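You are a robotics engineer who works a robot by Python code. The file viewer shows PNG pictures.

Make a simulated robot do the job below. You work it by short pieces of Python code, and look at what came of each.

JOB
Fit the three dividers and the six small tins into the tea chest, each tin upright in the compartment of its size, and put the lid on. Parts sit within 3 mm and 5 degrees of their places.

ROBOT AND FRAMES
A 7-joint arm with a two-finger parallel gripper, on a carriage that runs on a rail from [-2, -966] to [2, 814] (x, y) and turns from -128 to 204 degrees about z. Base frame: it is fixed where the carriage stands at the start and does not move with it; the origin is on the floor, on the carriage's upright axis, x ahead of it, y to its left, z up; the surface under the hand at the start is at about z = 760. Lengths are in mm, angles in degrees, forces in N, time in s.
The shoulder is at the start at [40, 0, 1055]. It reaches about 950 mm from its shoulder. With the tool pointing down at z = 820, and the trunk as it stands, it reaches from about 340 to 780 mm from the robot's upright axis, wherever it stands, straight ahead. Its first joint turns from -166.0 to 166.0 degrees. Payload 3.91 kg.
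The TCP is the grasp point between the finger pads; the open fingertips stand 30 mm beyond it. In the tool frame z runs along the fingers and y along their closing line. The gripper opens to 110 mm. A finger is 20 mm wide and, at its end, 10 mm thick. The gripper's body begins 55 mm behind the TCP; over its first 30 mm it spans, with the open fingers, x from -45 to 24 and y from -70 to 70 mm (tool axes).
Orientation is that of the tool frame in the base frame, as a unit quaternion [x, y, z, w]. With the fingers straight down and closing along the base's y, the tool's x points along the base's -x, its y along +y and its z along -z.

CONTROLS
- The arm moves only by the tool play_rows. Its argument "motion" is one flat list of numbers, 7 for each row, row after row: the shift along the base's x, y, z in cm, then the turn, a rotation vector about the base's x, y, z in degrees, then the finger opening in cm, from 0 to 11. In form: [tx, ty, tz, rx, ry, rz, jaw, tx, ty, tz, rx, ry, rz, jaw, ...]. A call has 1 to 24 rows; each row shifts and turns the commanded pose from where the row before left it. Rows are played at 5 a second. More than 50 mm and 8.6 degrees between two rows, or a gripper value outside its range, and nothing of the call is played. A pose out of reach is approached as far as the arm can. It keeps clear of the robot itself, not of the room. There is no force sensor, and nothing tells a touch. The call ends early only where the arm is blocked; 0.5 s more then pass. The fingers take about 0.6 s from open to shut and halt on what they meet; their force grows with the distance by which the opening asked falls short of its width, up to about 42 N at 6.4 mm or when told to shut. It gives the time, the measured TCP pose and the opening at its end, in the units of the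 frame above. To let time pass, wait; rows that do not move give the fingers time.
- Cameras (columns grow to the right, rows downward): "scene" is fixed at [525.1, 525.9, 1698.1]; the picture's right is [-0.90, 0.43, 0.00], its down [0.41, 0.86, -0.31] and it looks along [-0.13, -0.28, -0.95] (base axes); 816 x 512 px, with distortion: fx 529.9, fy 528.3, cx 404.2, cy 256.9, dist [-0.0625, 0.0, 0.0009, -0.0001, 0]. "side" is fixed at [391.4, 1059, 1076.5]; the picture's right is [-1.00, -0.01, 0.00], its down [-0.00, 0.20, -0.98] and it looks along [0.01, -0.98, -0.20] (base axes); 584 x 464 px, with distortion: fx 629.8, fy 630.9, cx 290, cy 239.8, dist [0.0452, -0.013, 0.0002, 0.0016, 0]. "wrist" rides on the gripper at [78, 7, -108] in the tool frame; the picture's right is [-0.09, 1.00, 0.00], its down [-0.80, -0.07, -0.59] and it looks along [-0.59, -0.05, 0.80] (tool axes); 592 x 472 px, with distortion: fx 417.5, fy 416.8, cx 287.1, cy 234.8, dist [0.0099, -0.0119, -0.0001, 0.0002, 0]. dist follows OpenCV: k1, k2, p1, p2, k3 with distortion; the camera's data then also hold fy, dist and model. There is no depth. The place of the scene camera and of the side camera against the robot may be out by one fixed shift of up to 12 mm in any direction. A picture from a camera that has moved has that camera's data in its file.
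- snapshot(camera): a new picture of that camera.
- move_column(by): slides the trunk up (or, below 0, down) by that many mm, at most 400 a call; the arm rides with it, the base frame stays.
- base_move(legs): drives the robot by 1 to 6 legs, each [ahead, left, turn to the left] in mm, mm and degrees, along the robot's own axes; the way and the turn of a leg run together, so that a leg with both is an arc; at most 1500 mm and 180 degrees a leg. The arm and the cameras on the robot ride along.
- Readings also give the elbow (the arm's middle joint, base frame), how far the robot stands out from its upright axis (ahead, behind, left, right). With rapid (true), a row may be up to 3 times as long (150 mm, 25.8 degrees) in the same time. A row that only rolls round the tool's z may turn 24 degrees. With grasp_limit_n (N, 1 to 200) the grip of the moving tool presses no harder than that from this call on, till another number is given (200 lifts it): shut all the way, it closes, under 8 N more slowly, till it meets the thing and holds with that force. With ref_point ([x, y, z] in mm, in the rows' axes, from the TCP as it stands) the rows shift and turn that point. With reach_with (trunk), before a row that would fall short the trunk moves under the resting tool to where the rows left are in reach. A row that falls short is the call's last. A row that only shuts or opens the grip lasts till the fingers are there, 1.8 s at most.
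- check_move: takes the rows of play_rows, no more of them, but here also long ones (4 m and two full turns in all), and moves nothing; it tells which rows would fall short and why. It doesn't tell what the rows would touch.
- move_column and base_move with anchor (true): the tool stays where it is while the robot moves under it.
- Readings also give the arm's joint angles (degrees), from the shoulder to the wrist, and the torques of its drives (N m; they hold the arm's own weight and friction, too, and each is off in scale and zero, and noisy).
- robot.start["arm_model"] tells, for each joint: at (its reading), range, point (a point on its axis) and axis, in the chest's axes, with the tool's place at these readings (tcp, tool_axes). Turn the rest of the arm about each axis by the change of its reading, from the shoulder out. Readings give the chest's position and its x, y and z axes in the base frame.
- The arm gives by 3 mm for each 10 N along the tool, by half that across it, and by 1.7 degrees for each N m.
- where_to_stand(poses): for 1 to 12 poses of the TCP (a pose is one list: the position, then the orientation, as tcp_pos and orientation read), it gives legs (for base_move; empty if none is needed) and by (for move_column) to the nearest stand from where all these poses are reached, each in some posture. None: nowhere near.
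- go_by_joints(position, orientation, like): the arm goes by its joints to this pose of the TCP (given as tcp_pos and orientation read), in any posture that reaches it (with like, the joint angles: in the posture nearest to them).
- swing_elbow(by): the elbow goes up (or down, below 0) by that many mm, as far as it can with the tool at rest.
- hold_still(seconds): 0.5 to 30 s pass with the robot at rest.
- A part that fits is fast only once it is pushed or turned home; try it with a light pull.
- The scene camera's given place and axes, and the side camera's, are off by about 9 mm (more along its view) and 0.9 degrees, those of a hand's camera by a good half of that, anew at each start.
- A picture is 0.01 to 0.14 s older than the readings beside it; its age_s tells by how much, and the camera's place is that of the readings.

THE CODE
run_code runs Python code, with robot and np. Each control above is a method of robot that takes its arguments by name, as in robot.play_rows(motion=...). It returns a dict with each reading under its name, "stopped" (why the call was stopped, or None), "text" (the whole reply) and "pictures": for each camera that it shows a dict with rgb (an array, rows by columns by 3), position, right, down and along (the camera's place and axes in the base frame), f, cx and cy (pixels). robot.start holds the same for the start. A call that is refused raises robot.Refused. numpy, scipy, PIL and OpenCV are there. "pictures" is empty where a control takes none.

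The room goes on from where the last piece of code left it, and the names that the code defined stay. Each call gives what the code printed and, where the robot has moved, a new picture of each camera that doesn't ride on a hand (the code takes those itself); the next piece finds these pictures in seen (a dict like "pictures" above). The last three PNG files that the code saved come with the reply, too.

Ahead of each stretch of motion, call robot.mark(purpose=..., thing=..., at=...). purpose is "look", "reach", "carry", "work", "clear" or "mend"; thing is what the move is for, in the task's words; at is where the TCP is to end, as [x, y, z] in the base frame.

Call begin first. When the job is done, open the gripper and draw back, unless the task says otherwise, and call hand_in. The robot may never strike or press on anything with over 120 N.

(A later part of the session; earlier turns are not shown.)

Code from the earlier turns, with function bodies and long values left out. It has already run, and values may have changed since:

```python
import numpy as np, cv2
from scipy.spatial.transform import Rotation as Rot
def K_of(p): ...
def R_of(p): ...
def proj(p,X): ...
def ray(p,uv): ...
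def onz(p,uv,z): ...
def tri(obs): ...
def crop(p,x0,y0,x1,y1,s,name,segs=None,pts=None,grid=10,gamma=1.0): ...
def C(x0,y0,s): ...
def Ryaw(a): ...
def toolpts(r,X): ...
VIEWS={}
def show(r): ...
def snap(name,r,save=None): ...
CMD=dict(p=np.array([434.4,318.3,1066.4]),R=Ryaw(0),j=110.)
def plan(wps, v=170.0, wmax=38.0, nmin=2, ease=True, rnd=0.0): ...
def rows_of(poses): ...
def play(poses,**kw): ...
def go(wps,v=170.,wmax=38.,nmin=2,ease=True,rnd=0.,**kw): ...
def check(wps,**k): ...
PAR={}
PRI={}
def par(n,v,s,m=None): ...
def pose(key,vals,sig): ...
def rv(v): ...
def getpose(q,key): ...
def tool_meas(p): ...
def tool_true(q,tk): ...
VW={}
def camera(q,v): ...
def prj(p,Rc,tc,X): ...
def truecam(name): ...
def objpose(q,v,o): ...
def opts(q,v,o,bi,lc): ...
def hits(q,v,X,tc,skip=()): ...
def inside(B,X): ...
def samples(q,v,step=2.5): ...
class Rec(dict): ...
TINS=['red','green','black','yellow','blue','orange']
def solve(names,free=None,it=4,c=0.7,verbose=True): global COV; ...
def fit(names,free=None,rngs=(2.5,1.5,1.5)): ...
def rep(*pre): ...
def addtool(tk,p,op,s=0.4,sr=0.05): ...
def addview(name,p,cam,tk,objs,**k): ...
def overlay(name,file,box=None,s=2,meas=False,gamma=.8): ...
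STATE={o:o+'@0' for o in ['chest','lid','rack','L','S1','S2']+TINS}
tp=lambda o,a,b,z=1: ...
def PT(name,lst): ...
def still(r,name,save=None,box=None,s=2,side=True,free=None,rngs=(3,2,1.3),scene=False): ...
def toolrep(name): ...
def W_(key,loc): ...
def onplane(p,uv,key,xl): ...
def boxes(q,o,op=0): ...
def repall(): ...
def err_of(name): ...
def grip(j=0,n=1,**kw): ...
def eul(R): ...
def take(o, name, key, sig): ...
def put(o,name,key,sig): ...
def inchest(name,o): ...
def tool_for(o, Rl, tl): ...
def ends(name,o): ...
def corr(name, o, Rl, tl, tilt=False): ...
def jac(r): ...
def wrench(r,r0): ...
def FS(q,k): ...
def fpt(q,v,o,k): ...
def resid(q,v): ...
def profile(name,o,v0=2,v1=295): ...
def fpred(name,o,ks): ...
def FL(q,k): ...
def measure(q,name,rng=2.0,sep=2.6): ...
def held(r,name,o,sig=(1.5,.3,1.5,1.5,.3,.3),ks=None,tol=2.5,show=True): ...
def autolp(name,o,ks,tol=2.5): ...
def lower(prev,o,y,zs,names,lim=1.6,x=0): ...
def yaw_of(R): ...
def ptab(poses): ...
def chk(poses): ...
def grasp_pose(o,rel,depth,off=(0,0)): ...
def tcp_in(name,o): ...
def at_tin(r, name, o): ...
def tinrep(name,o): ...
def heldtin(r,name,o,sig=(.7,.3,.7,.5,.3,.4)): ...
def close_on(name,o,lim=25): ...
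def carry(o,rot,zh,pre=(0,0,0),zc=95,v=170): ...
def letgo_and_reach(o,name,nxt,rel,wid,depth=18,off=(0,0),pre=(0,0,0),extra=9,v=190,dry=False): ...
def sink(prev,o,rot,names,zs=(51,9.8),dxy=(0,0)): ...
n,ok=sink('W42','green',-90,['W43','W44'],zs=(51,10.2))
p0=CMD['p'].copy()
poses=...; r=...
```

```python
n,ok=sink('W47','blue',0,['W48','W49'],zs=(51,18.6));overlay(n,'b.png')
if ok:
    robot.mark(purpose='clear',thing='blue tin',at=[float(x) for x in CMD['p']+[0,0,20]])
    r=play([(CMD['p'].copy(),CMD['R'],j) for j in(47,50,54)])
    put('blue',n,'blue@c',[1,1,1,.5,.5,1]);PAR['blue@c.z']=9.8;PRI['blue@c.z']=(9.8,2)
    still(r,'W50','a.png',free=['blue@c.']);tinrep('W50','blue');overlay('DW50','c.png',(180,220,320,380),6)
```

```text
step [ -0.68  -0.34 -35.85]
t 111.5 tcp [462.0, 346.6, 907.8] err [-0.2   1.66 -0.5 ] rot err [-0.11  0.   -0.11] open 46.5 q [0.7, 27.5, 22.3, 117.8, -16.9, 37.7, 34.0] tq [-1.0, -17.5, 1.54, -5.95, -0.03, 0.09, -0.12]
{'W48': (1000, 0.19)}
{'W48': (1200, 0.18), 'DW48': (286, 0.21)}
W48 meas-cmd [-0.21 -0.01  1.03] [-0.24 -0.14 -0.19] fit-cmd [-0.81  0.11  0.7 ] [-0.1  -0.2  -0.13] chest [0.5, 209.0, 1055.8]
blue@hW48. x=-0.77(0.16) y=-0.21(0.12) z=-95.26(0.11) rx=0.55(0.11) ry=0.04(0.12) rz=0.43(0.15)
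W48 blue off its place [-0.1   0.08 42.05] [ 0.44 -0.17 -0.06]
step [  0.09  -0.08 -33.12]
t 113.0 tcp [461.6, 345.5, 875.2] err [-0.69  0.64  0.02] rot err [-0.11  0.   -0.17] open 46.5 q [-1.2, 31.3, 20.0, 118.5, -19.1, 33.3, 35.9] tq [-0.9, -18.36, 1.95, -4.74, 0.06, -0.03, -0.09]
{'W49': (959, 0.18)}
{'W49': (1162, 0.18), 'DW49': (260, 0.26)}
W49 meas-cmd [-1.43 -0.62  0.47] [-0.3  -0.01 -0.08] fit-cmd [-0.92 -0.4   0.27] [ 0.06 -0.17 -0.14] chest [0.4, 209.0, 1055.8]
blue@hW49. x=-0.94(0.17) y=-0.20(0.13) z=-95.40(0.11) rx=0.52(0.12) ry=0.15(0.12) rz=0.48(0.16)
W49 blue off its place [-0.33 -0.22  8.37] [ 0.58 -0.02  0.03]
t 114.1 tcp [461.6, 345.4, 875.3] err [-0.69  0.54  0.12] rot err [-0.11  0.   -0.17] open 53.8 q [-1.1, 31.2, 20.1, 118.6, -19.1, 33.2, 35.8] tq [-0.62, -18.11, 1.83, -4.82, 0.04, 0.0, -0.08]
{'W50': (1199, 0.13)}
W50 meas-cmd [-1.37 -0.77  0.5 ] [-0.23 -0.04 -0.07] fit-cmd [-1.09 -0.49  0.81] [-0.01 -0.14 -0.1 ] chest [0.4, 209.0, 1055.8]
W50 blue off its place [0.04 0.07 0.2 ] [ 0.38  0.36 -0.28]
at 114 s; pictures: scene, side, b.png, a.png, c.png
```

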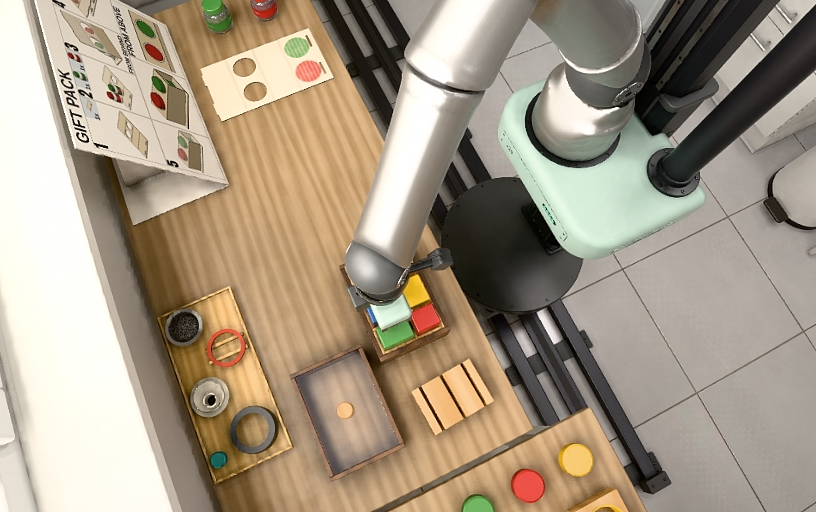

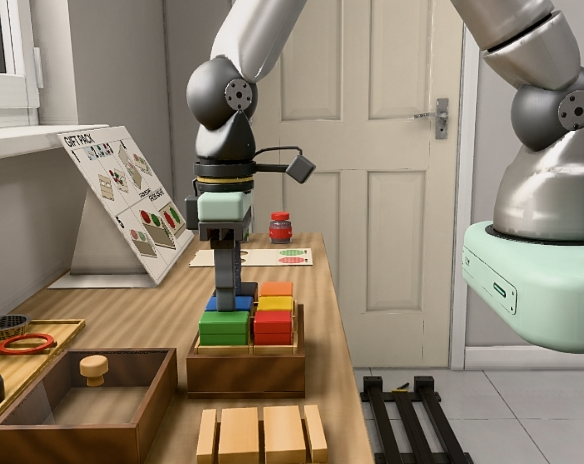

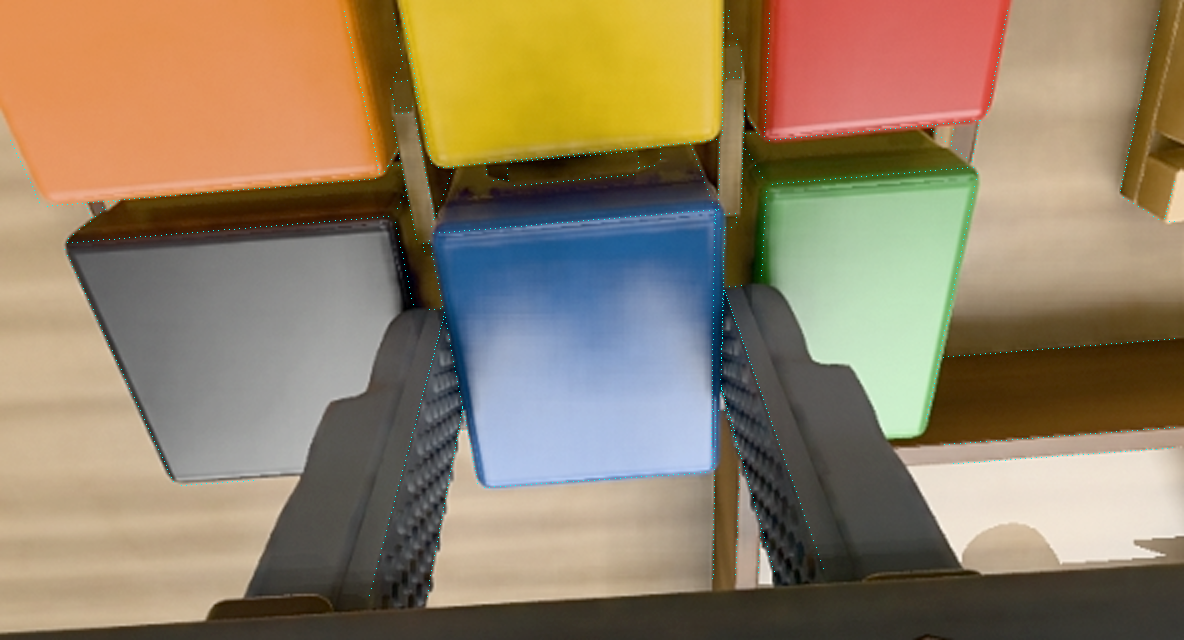

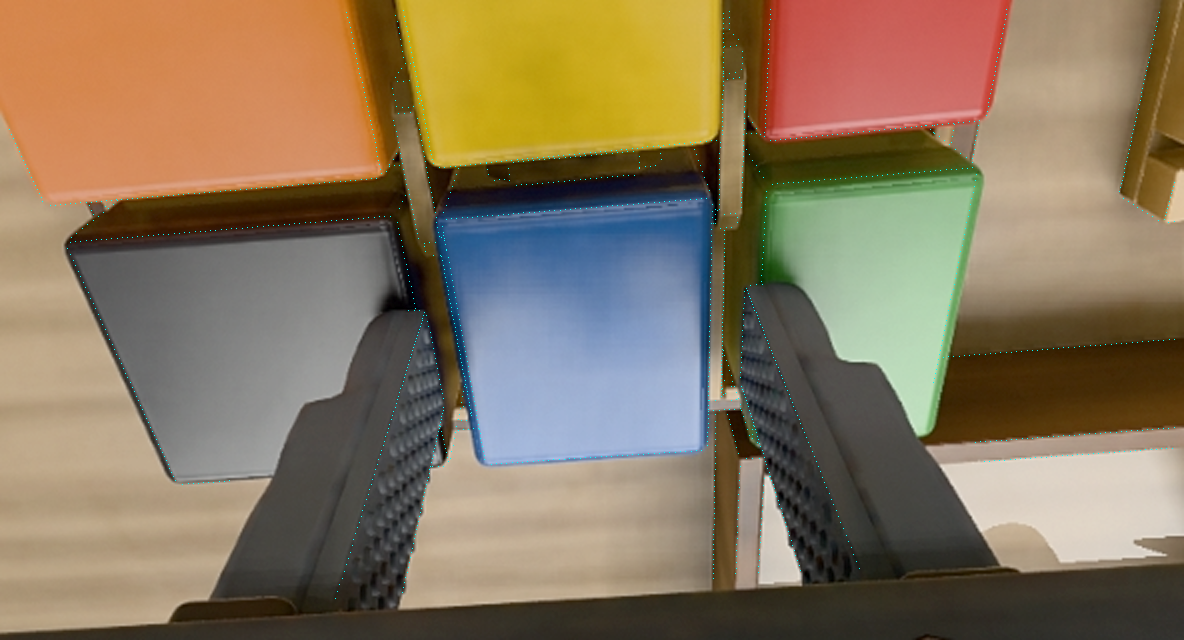

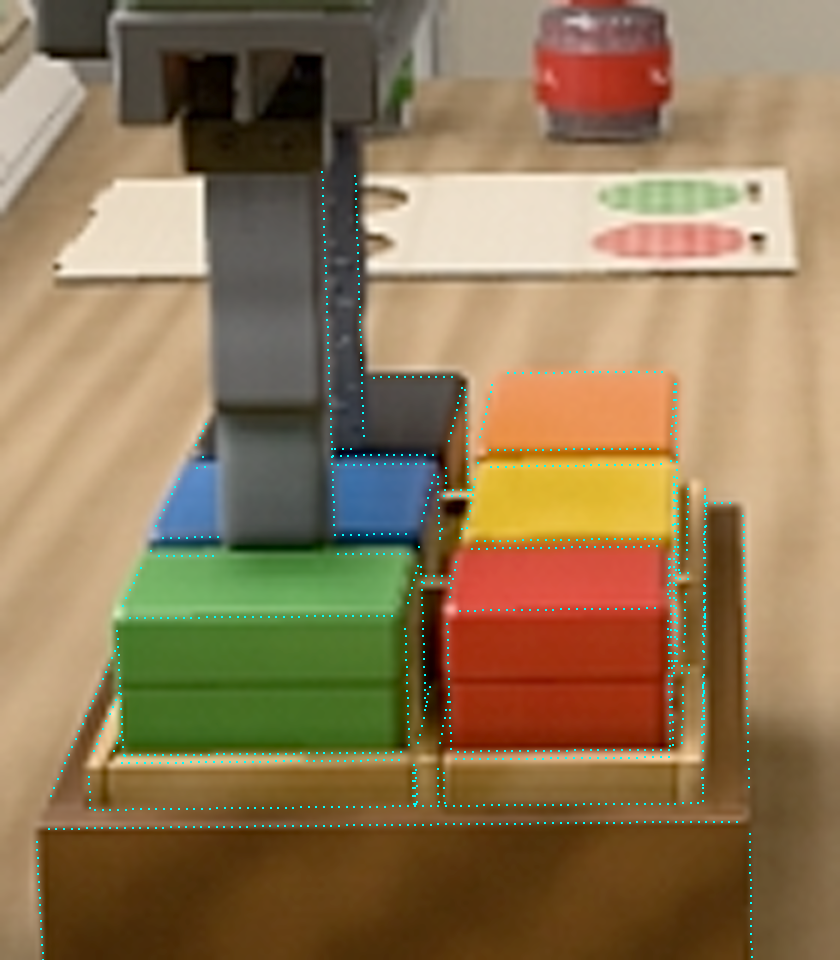

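```python
def circ(c,r,z): 
    a=np.linspace(0,2*np.pi,25);return np.c_[c[0]+r*np.cos(a),c[1]+r*np.sin(a),np.full(25,z)]
c=W_('lid@0',[0,0,0]);print(c);rep('l.','lid@0.')
def knobsegs(rs):
    S=[]
    for r_,z in rs:
        X=circ(c,r_,c[2]+z);S+=[(X[i],X[i+1]) for i in range(24)]
    return S
S=knobsegs([(13,66),(13,54),(8,44)])
crop(truecam('D0'),70,345,120,395,16,'a.png',segs=S)
crop(truecam('W3'),50,125,140,215,9,'b.png',segs=S)
crop(truecam('W47'),435,195,515,280,9,'c.png',segs=S)
```

```text
[584.03 468.11 762.02]
l. ox=62.91(0.00) oy=89.23(0.00) h=43.35(0.00) t=6.48(0.00)
lid@0. x=584.03(0.00) y=468.11(0.00) z=0.00(0.00) rx=0.00(0.00) ry=0.00(0.00) rz=-0.74(0.00)
at 114 s; pictures: a.png, b.png, c.png
```

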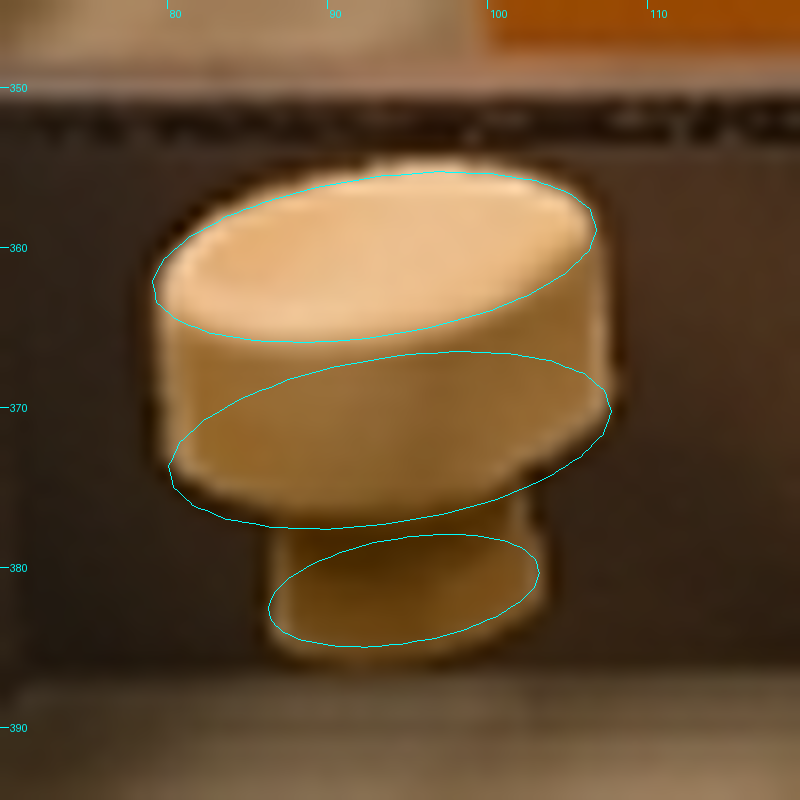

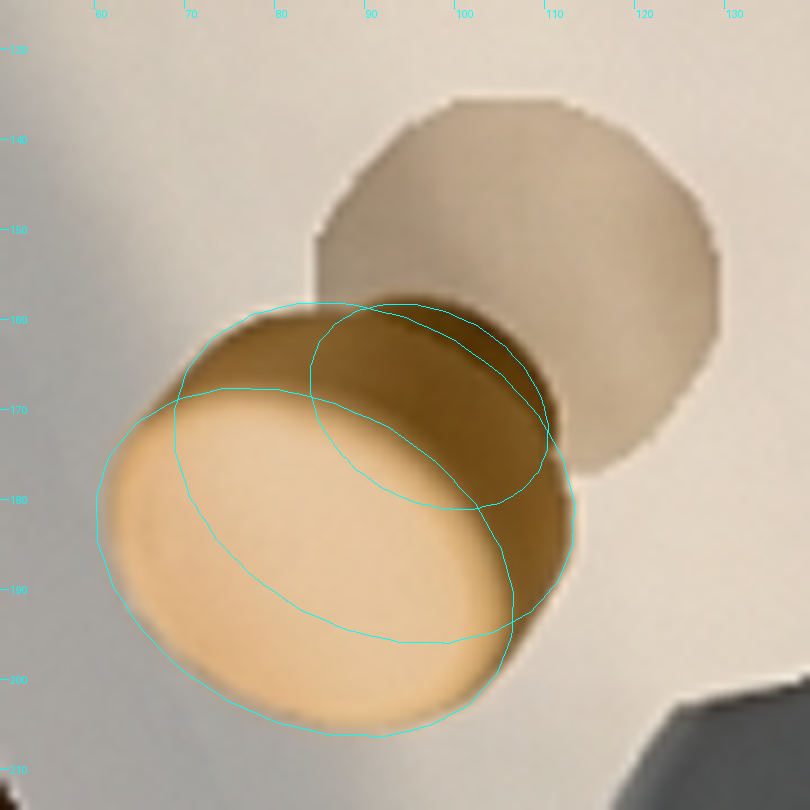

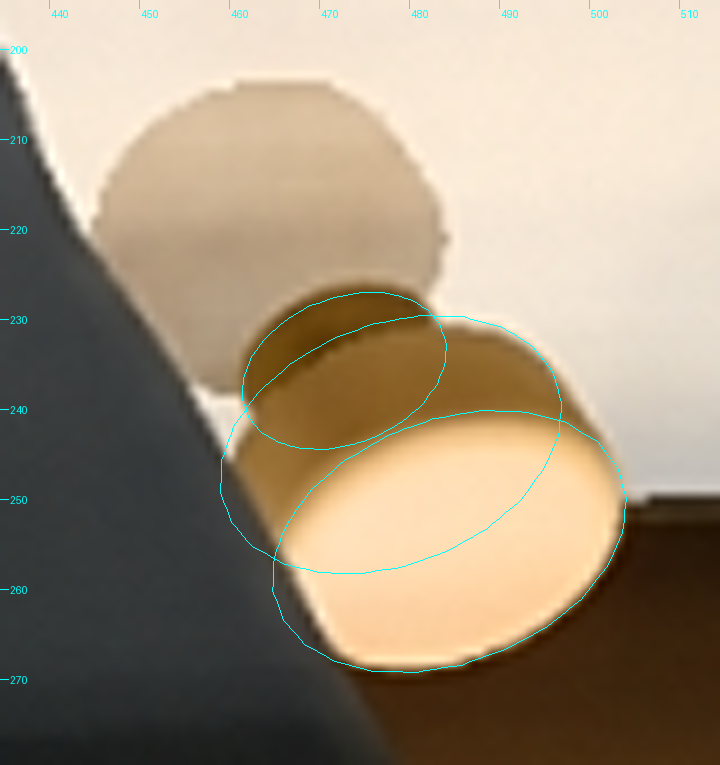

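```python
p0=CMD['p'].copy();R_=CMD['R']
g=W_('lid@0',[0,0,78.5])-[-.6,.6,-.7];yw=PAR['lid@0.rz']
poses=plan([(p0+[0,0,18],R_,54),(np.r_[g[:2]-[8,8],888],yw,44),(np.r_[g[:2],870],yw,42),(g,yw,42)],v=150,rnd=8);ptab(poses)
if chk(poses):
    robot.mark(purpose='reach',thing='lid',at=[float(x) for x in g])
    r=play(poses)
    still(r,'W51','a.png',scene=True);print('tcp in lid',*tcp_in('W51','lid'))
    VW['DW51']['nofit']=[o for o in STATE if o not in TINS+['chest']];VW['SW51']['nofit']=VW['DW51']['nofit']+['hand']
    overlay('DW51','b.png',(180,260,320,380),7);overlay('SW51','c.png',(330,230,460,370),8)
```

```text
[[462.3, 344.9, 882.4, -1.1, 54.0], [469.7, 352.2, 892.8, -1.1, 53.4], [490.1, 372.7, 891.9, -1.0, 51.6], [510.6, 393.3, 891.0, -0.9, 49.8], [531.0, 413.8, 890.1, -0.9, 48.0], [551.5, 434.3, 889.1, -0.8, 46.2], [571.9, 454.8, 888.1, -0.8, 44.4], [584.0, 466.9, 868.7, -0.7, 42.0], [584.6, 467.5, 848.1, -0.7, 42.0], [584.6, 467.5, 841.2, -0.7, 42.0]]
every row is in reach
t 116.4 tcp [585.2, 468.2, 840.7] err [ 0.57  0.69 -0.52] rot err [-0.23  0.23  0.17] open 41.6 q [-13.0, 52.2, 19.4, 83.2, -20.6, 48.4, 40.0] tq [-0.27, -25.68, 2.76, -5.84, 0.0, -0.13, -0.09]
{'W51': (718, 0.14)}
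W51 meas-cmd [-0.17 -0.47  1.56] [-0.3   0.19  0.17] fit-cmd [0.14 0.26 2.08] [-0.29  0.37  0.14] chest [0.5, 209.0, 1055.5]
tcp in lid [ 0.74 -0.33 81.28] [-0.29  0.36  0.14]
at 116 s; pictures: scene, side, a.png, b.png, c.png
```

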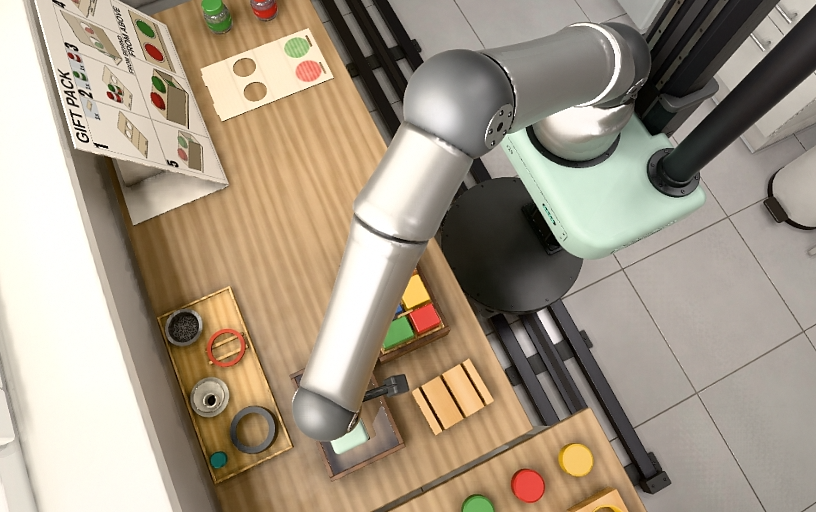

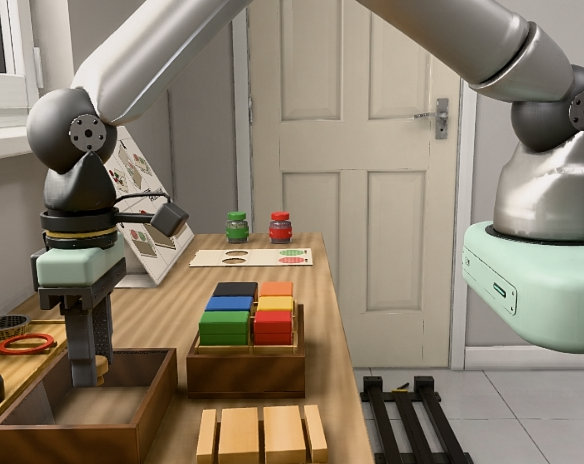

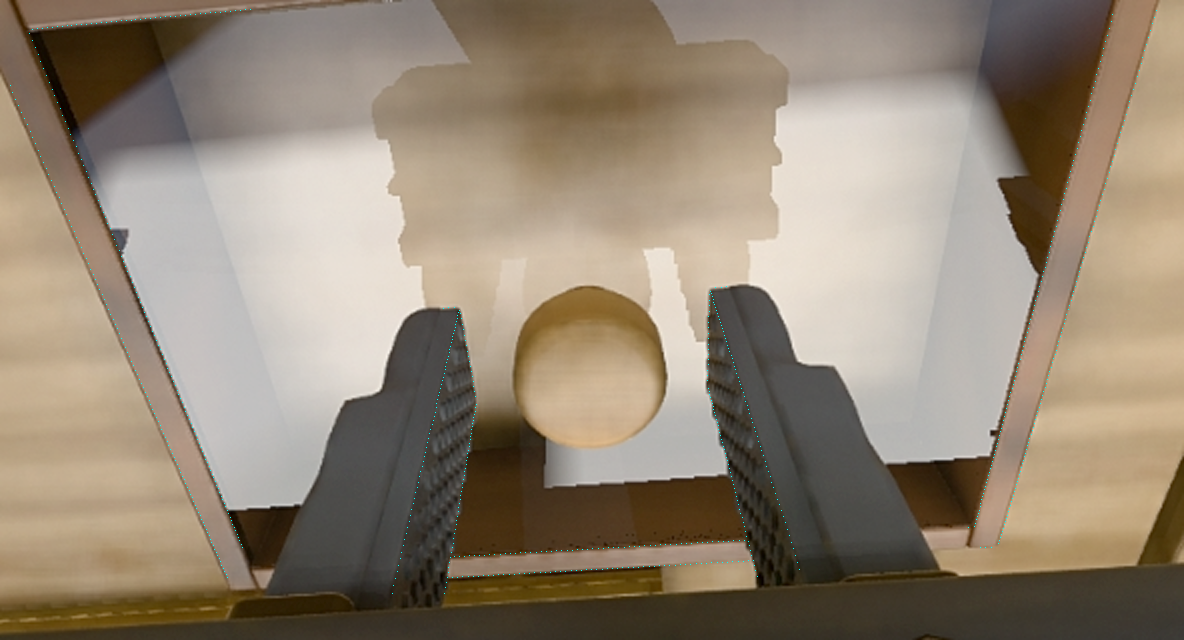

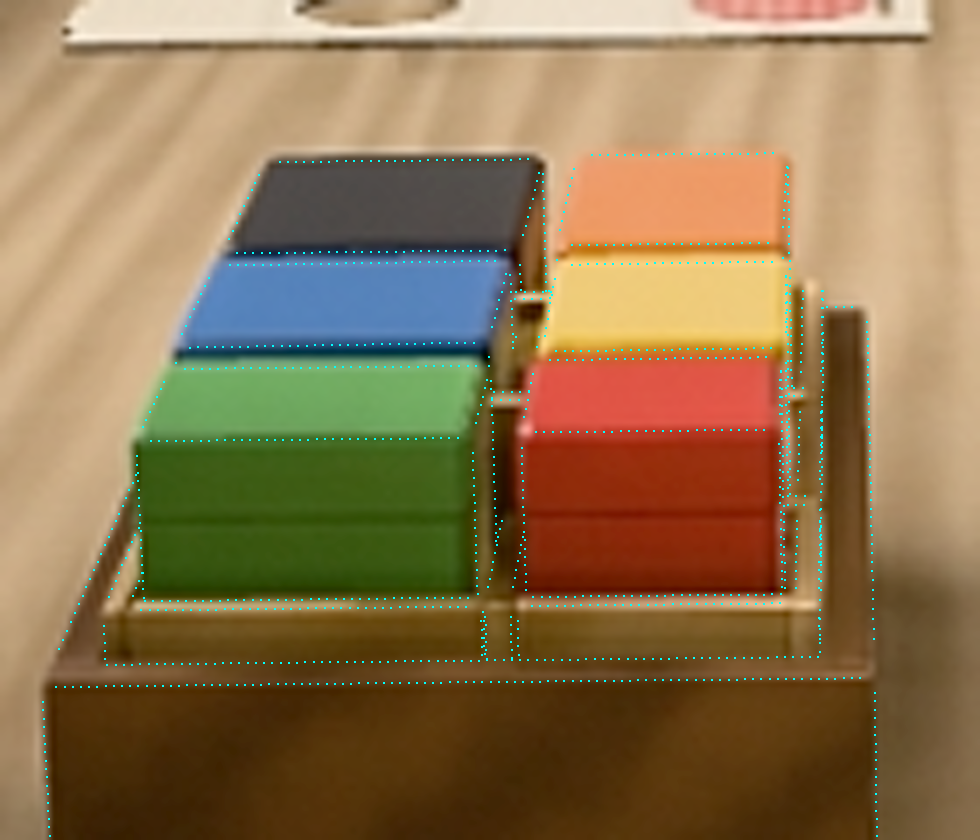

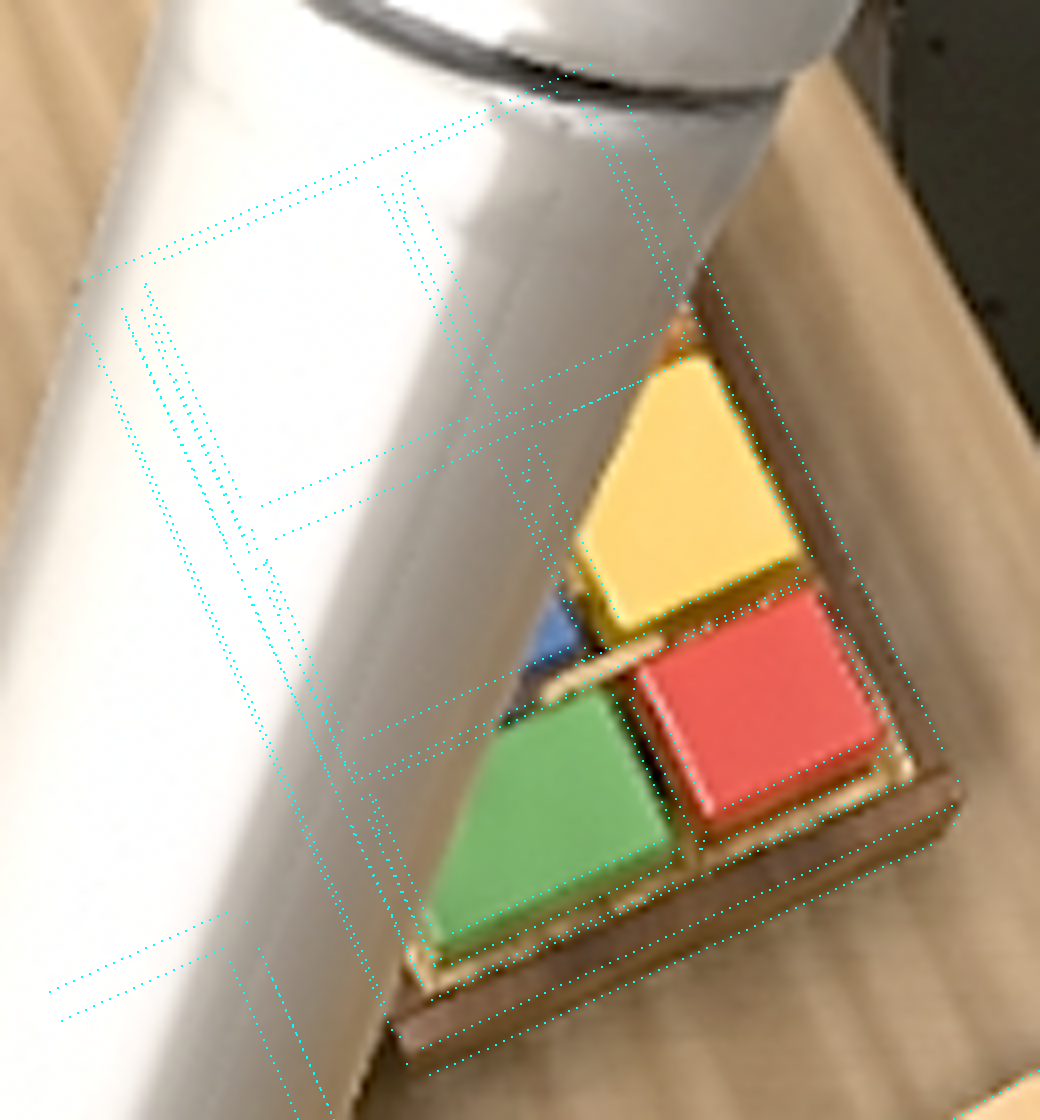

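```python
p0=CMD['p']+[-.7,.3,-.6];R_=Rot.from_euler('xyz',[.2,-.25,-.1],degrees=True)*CMD['R']
r=play([(p0,R_,30),(p0,R_,0),(p0,R_,0)],grasp_limit_n=200)
pose('lid@h',[0,0,-80,0,0,0],[1,.5,1.5,.5,.7,.7]);STATE['lid']='lid@h'
heldtin(r,'W52','lid',sig=(1,.5,1.5,.5,.7,.7))
tp_,tR=tool_for('lid',np.eye(3),[0,0,90]);tR=Ryaw(yaw_of(tR));tp_=tp_-[-.9,0,0];print(tp_,yaw_of(tR))
robot.mark(purpose='carry',thing='lid',at=[float(tp_[0]),float(tp_[1]),float(tp_[2]-42)])
if 21<r['opening']<28:
    poses=[(p0+[0,0,2],R_,0)];sv=dict(CMD);CMD['p']=p0+[0,0,2];z=tp_[2]+10
    poses+=plan([(np.r_[p0[:2],z-22],R_,0),(np.r_[p0[:2]-[8,7],z],R_,0),(np.r_[tp_[:2]+[5,4],z],tR,0),(tp_,tR,0)],v=120,rnd=6);CMD.update(sv);ptab(poses)
    if chk(poses):
        r=play(poses);heldtin(r,'W53','lid',sig=(1,.5,1,.7,1,1));R,t=inchest('W53','lid');print('lid in chest',t,np.array(eul(R)))
        overlay('W53','a.png',meas=True);overlay('DW53','b.png',(170,240,330,410),6,True)
```

```text
t 117.5 tcp [583.4, 467.6, 840.4] err [-0.53 -0.21 -0.22] rot err [-0.09 -0.09  0.27] open 24.6 q [-13.1, 51.8, 19.2, 84.0, -20.9, 47.3, 40.3] tq [-1.14, -24.95, 2.87, -6.22, 0.05, -0.13, -0.15]
{'W52': (135, 0.08)}
{'W52': (689, 0.19), 'DW52': (531, 0.18)}
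W52 meas-cmd [-0.63 -0.44  0.93] [-0.23 -0.22  0.19] fit-cmd [0.06 0.33 0.67] [-0.29 -0.29  0.21] chest [0.4, 208.9, 1055.5]
lid@hW52. x=-0.59(0.04) y=0.01(0.02) z=-79.19(0.02) rx=-0.00(0.07) ry=0.29(0.04) rz=-0.12(0.03)
[438.38 334.01 931.21] -0.6628766050876714
[[583.9, 467.8, 842.6, -0.8, 0.0], [583.9, 467.8, 848.2, -0.8, 0.0], [583.9, 467.8, 864.7, -0.8, 0.0], [583.9, 467.8, 887.4, -0.8, 0.0], [583.9, 467.8, 910.2, -0.8, 0.0], [579.4, 463.9, 931.6, -0.8, 0.0], [567.1, 452.6, 941.2, -0.8, 0.0], [550.4, 437.1, 941.2, -0.8, 0.0], [533.7, 421.7, 941.2, -0.8, 0.0], [517.0, 406.2, 941.2, -0.8, 0.0], [500.3, 390.7, 941.2, -0.7, 0.0], [483.6, 375.3, 941.2, -0.7, 0.0], [466.9, 359.8, 941.2, -0.7, 0.0], [450.3, 344.4, 941.2, -0.7, 0.0], [440.6, 335.8, 935.6, -0.7, 0.0], [438.4, 334.0, 931.2, -0.7, 0.0]]
every row is in reach
t 121.0 tcp [438.6, 333.1, 931.2] err [ 0.22 -0.91 -0.01] rot err [ 0.    0.11 -0.02] open 24.6 q [3.5, 22.1, 24.2, 122.0, -14.4, 38.7, 31.1] tq [-0.79, -16.61, 1.67, -5.35, -0.07, -0.01, -0.12]
{'W53': (158, 0.18)}
{'W53': (773, 0.29), 'DW53': (347, 0.3)}
W53 meas-cmd [0.78 0.43 0.78] [-0.25  0.03  0.01] fit-cmd [-0.2   0.78  0.81] [-0.31 -0.04  0.04] chest [0.5, 208.9, 1055.8]
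lid@hW53. x=-0.71(0.04) y=-0.18(0.02) z=-79.48(0.02) rx=0.31(0.07) ry=0.83(0.03) rz=-0.25(0.02)
lid in chest [ 0.23  0.17 90.52] [ 0.01  0.78 -0.09]
at 121 s; pictures: scene, side, a.png, b.png
```

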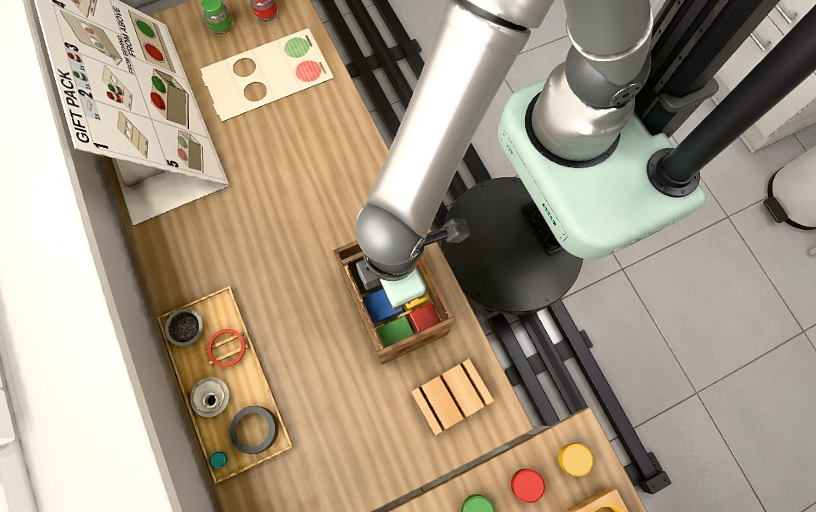

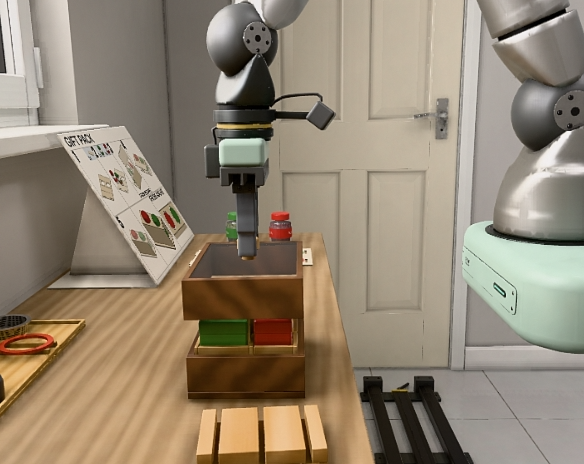

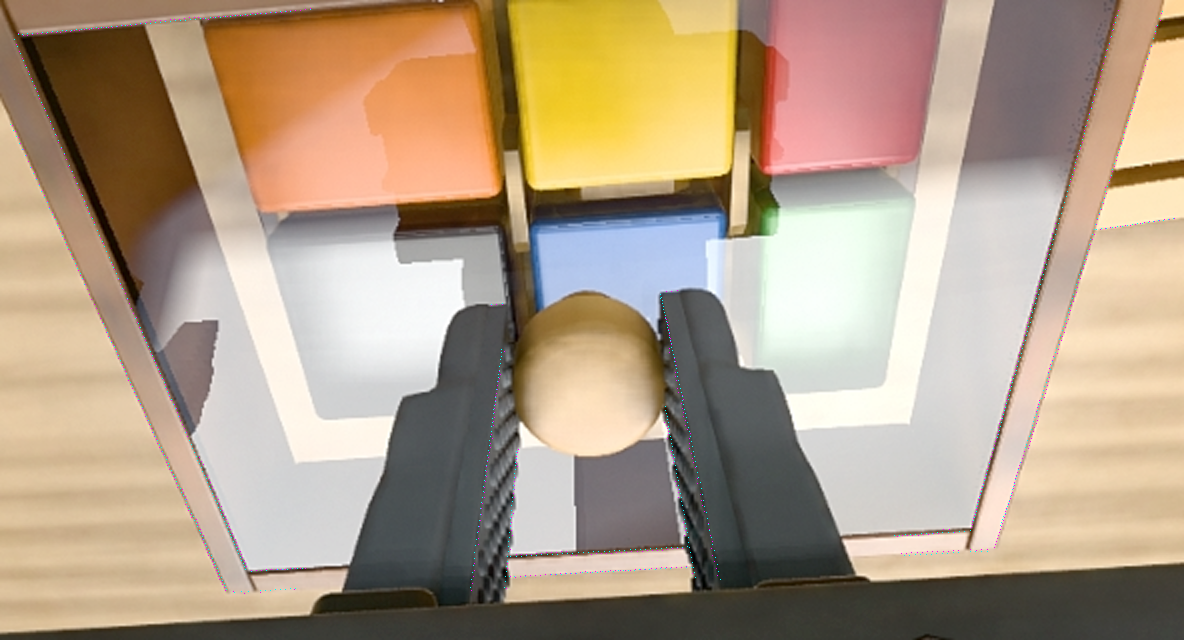

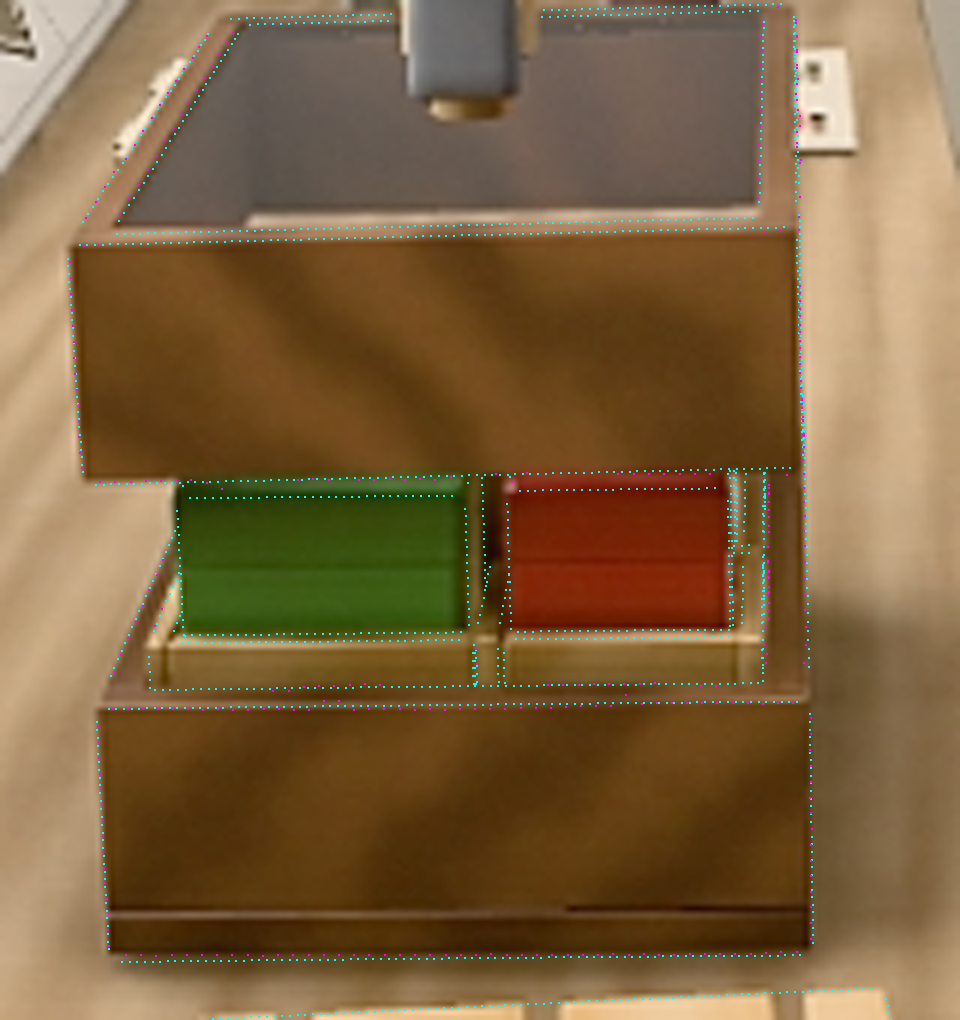

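```python
_boxes2=boxes
def boxes(q,o,op=0):
    B=_boxes2(q,o,op)
    if o=='lid': B[4]=[-1,1,-1,1,q['l.h']-1,q['l.h']]   # the pane hides nothing
    return B
fit(['W47','W49','W50'],free=['nW47.','nW49.','nW50.']+[o+'@c.' for o in('yellow','orange','red','blue','black')],rngs=(2.5,1.5))
for o in TINS: tinrep('W50',o)
def refit_lid(n):
    k=STATE['lid'];VW[n]['nofit']=['green','black'];VW['D'+n]['nofit']=[o for o in STATE if o not in('lid','chest')]
    fit([n,'D'+n],free=['n'+n+'.',k+'.'],rngs=(2.5,1.5));toolrep(n);R,t=inchest(n,'lid');print('lid in chest',t,np.array(eul(R)));return R,t
refit_lid('W53')
p_,R_=corr('W53','lid',np.eye(3),[0,0,61],tilt=True);print(p_-CMD['p'])
r=go([(p_+[0,0,22],R_,0),(p_,R_,0)],v=55)
heldtin(r,'W54','lid',sig=(.5,.3,.5,.4,.5,.5));refit_lid('W54')
overlay('W54','a.png',meas=True);overlay('DW54','b.png',(170,260,330,410),6,True)
```

```text
{'W47': (1216, 0.17), 'W49': (1223, 0.1), 'W50': (1345, 0.1)}
W50 red off its place [ 0.44 -0.44  1.36] [  0.33  -0.02 -90.14]
W50 green off its place [-0.05  0.25  0.14] [  0.     0.   -90.35]
W50 black off its place [-0.93 -0.66  0.41] [ -0.61  -0.11 -91.04]
W50 yellow off its place [0.26 0.31 0.83] [ 0.11 -0.2   0.29]
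W50 blue off its place [ 0.24  0.11 -0.13] [ 0.33  0.38 -0.35]
W50 orange off its place [ 0.37 -0.06  0.62] [-0.4   0.17 -0.33]
{'W53': (1423, 0.21), 'DW53': (317, 0.3)}
W53 meas-cmd [0.78 0.43 0.78] [-0.25  0.03  0.01] fit-cmd [-0.05 -0.03  0.42] [-0.21 -0.03  0.05] chest [0.5, 208.9, 1055.8]
lid in chest [ 0.43 -0.51 90.17] [ 0.07  0.71 -0.09]
[ -1.41   0.62 -29.17]
t 122.3 tcp [435.9, 335.0, 901.5] err [-1.07  0.37 -0.54] rot err [0.19 0.14 0.  ] open 24.6 q [1.4, 25.2, 22.1, 123.6, -17.0, 33.5, 33.6] tq [-0.95, -17.38, 1.19, -5.63, -0.1, -0.06, -0.07]
{'W54': (895, 0.1)}
{'W54': (1503, 0.15), 'DW54': (257, 0.37)}
W54 meas-cmd [-0.58 -1.15 -0.23] [ 0.04  0.2  -0.05] fit-cmd [-1.   -0.33 -0.05] [ 0.15  0.11 -0.03] chest [0.4, 209.0, 1055.8]
lid@hW54. x=-0.73(0.04) y=-0.20(0.02) z=-79.54(0.03) rx=0.29(0.08) ry=0.86(0.04) rz=-0.21(0.02)
{'W54': (1433, 0.16), 'DW54': (259, 0.35)}
W54 meas-cmd [-0.58 -1.15 -0.23] [ 0.04  0.2  -0.05] fit-cmd [-1.01 -0.31 -0.02] [ 0.15  0.11 -0.03] chest [0.4, 209.0, 1055.8]
lid in chest [-1.26  0.19 60.44] [ 0.29  0.28 -0.02]
at 122 s; pictures: scene, side, a.png, b.png
```

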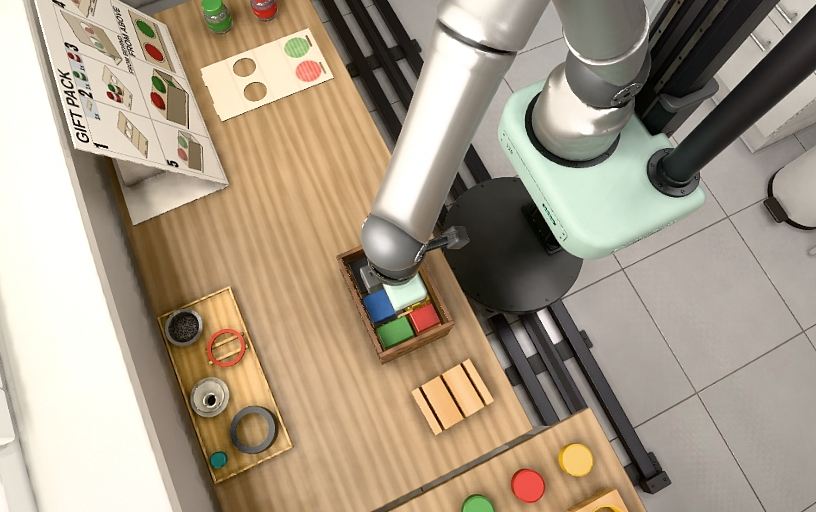

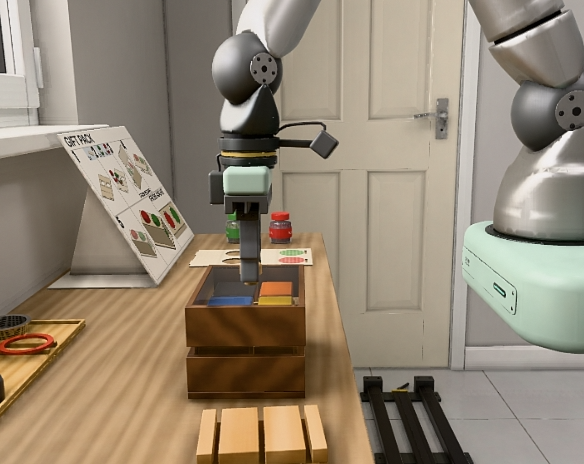

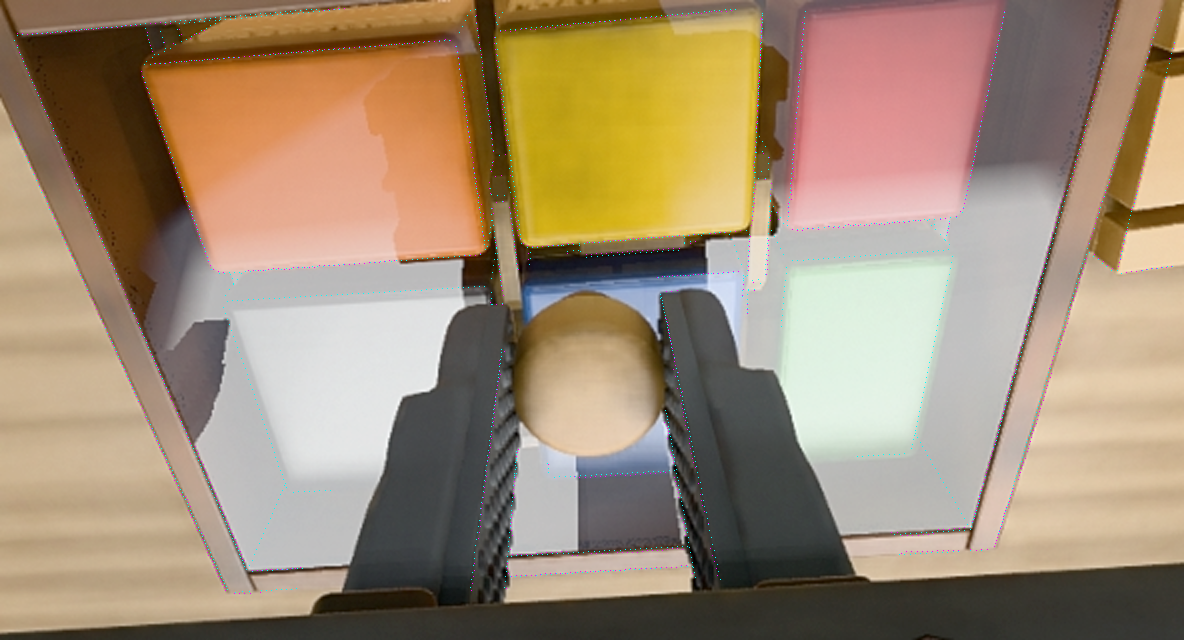

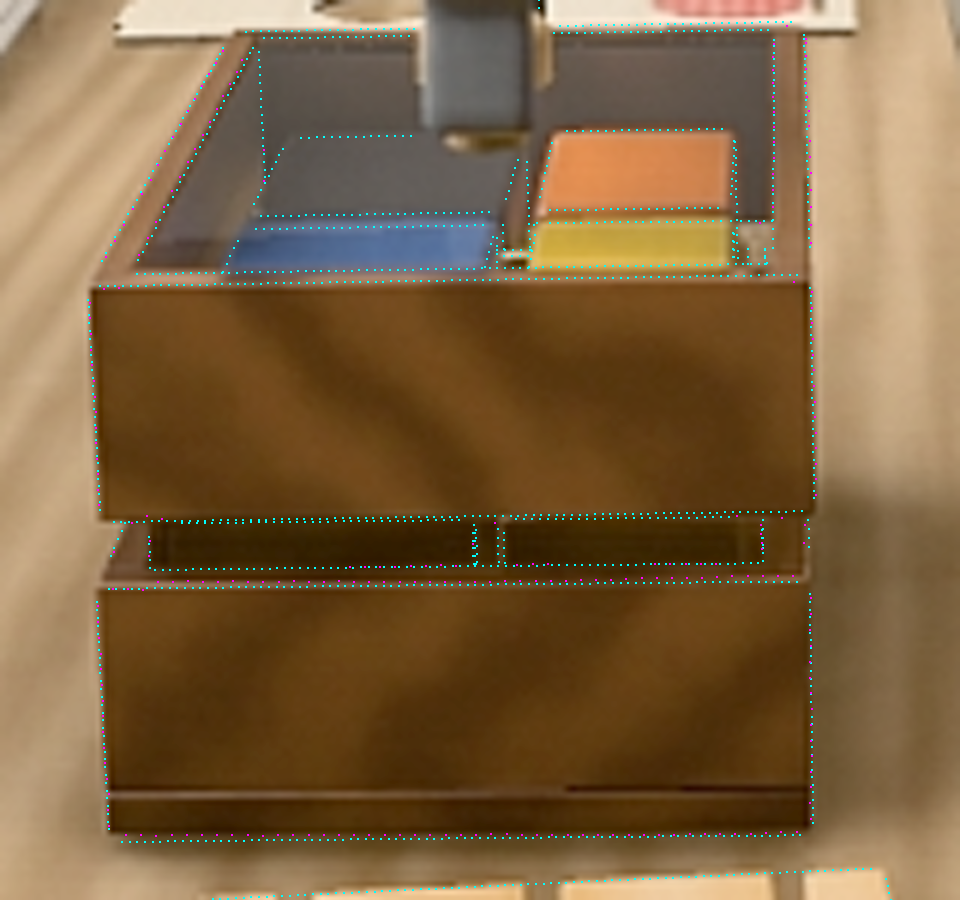

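```python
p_,R_=corr('W54','lid',np.eye(3),[0,0,52.5]);print(p_-CMD['p'])
r=play([(p_+[0,0,7.3],R_,0),(p_+[0,0,5.5],R_,0),(p_+[0,0,2.7],R_,0),(p_,R_,0)])
heldtin(r,'W55','lid',sig=(.5,.3,.5,.4,.5,.5));R,t=refit_lid('W55');print(wrench(r,VIEWS['W54']['r']));n='W55'
if t[2]<54:
    p_,R_=corr('W55','lid',np.eye(3),[0,0,46.3]);print(p_-CMD['p'])
    r=go([(p_,R_,0)],nmin=3)
    heldtin(r,'W56','lid',sig=(.5,.3,.5,.4,.5,.5));R,t=refit_lid('W56');print(wrench(r,VIEWS['W54']['r']));n='W56'
crop(VW['D'+n]['p'],170,270,330,410,6,'b.png')
```

```text
[ 1.26 -0.21 -7.94]
t 123.3 tcp [437.1, 334.6, 892.4] err [-1.13  0.18 -1.7 ] rot err [ 0.19  0.14 -0.02] open 24.6 q [1.0, 26.2, 21.5, 123.6, -17.7, 32.5, 34.0] tq [-0.56, -16.83, 1.42, -5.44, 0.06, 0.02, -0.15]
{'W55': (928, 0.11)}
{'W55': (1526, 0.16), 'DW55': (236, 0.37)}
W55 meas-cmd [ 0.04 -1.    0.54] [ 0.04  0.1  -0.03] fit-cmd [-0.9  -0.42  0.2 ] [ 0.16  0.05 -0.04] chest [0.5, 209.0, 1055.8]
lid@hW55. x=-0.63(0.04) y=-0.22(0.02) z=-79.50(0.03) rx=0.34(0.07) ry=0.84(0.04) rz=-0.28(0.02)
{'W55': (1432, 0.16), 'DW55': (233, 0.36)}
W55 meas-cmd [ 0.04 -1.    0.54] [ 0.04  0.1  -0.03] fit-cmd [-0.92 -0.4   0.24] [ 0.15  0.04 -0.04] chest [0.5, 209.0, 1055.8]
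lid in chest [ 0.36 -0.12 52.84] [ 0.44  0.14 -0.1 ]
[-0.44  0.52  0.38 -0.43 -0.4  -0.09]
[-0.36  0.12 -6.54]
t 124.2 tcp [438.7, 333.1, 889.7] err [ 0.83 -1.45  2.14] rot err [ 0.19  0.14 -0.12] open 24.6 q [0.6, 26.7, 21.1, 123.6, -18.0, 32.0, 34.3] tq [-0.43, -12.73, 1.14, -3.45, 0.05, -0.26, -0.2]
{'W56': (946, 0.12)}
{'W56': (1548, 0.16), 'DW56': (181, 0.33)}
W56 meas-cmd [0.02 0.18 3.56] [ 0.07  0.04 -0.1 ] fit-cmd [-0.24 -0.58  3.1 ] [ 0.18  0.04 -0.12] chest [0.0, 208.8, 1056.0]
lid@hW56. x=-0.67(0.04) y=-0.31(0.02) z=-79.45(0.02) rx=0.22(0.07) ry=0.92(0.04) rz=-0.31(0.03)
{'W56': (1469, 0.15), 'DW56': (182, 0.32)}
W56 meas-cmd [0.02 0.18 3.56] [ 0.07  0.04 -0.1 ] fit-cmd [-0.26 -0.57  3.13] [ 0.17  0.02 -0.12] chest [0.0, 208.8, 1056.0]
lid in chest [ 0.62 -0.21 49.21] [ 0.31  0.23 -0.11]
[-0.75  0.46 11.09 -0.65 -0.26 -0.15]
at 124 s; pictures: scene, side, b.png
```

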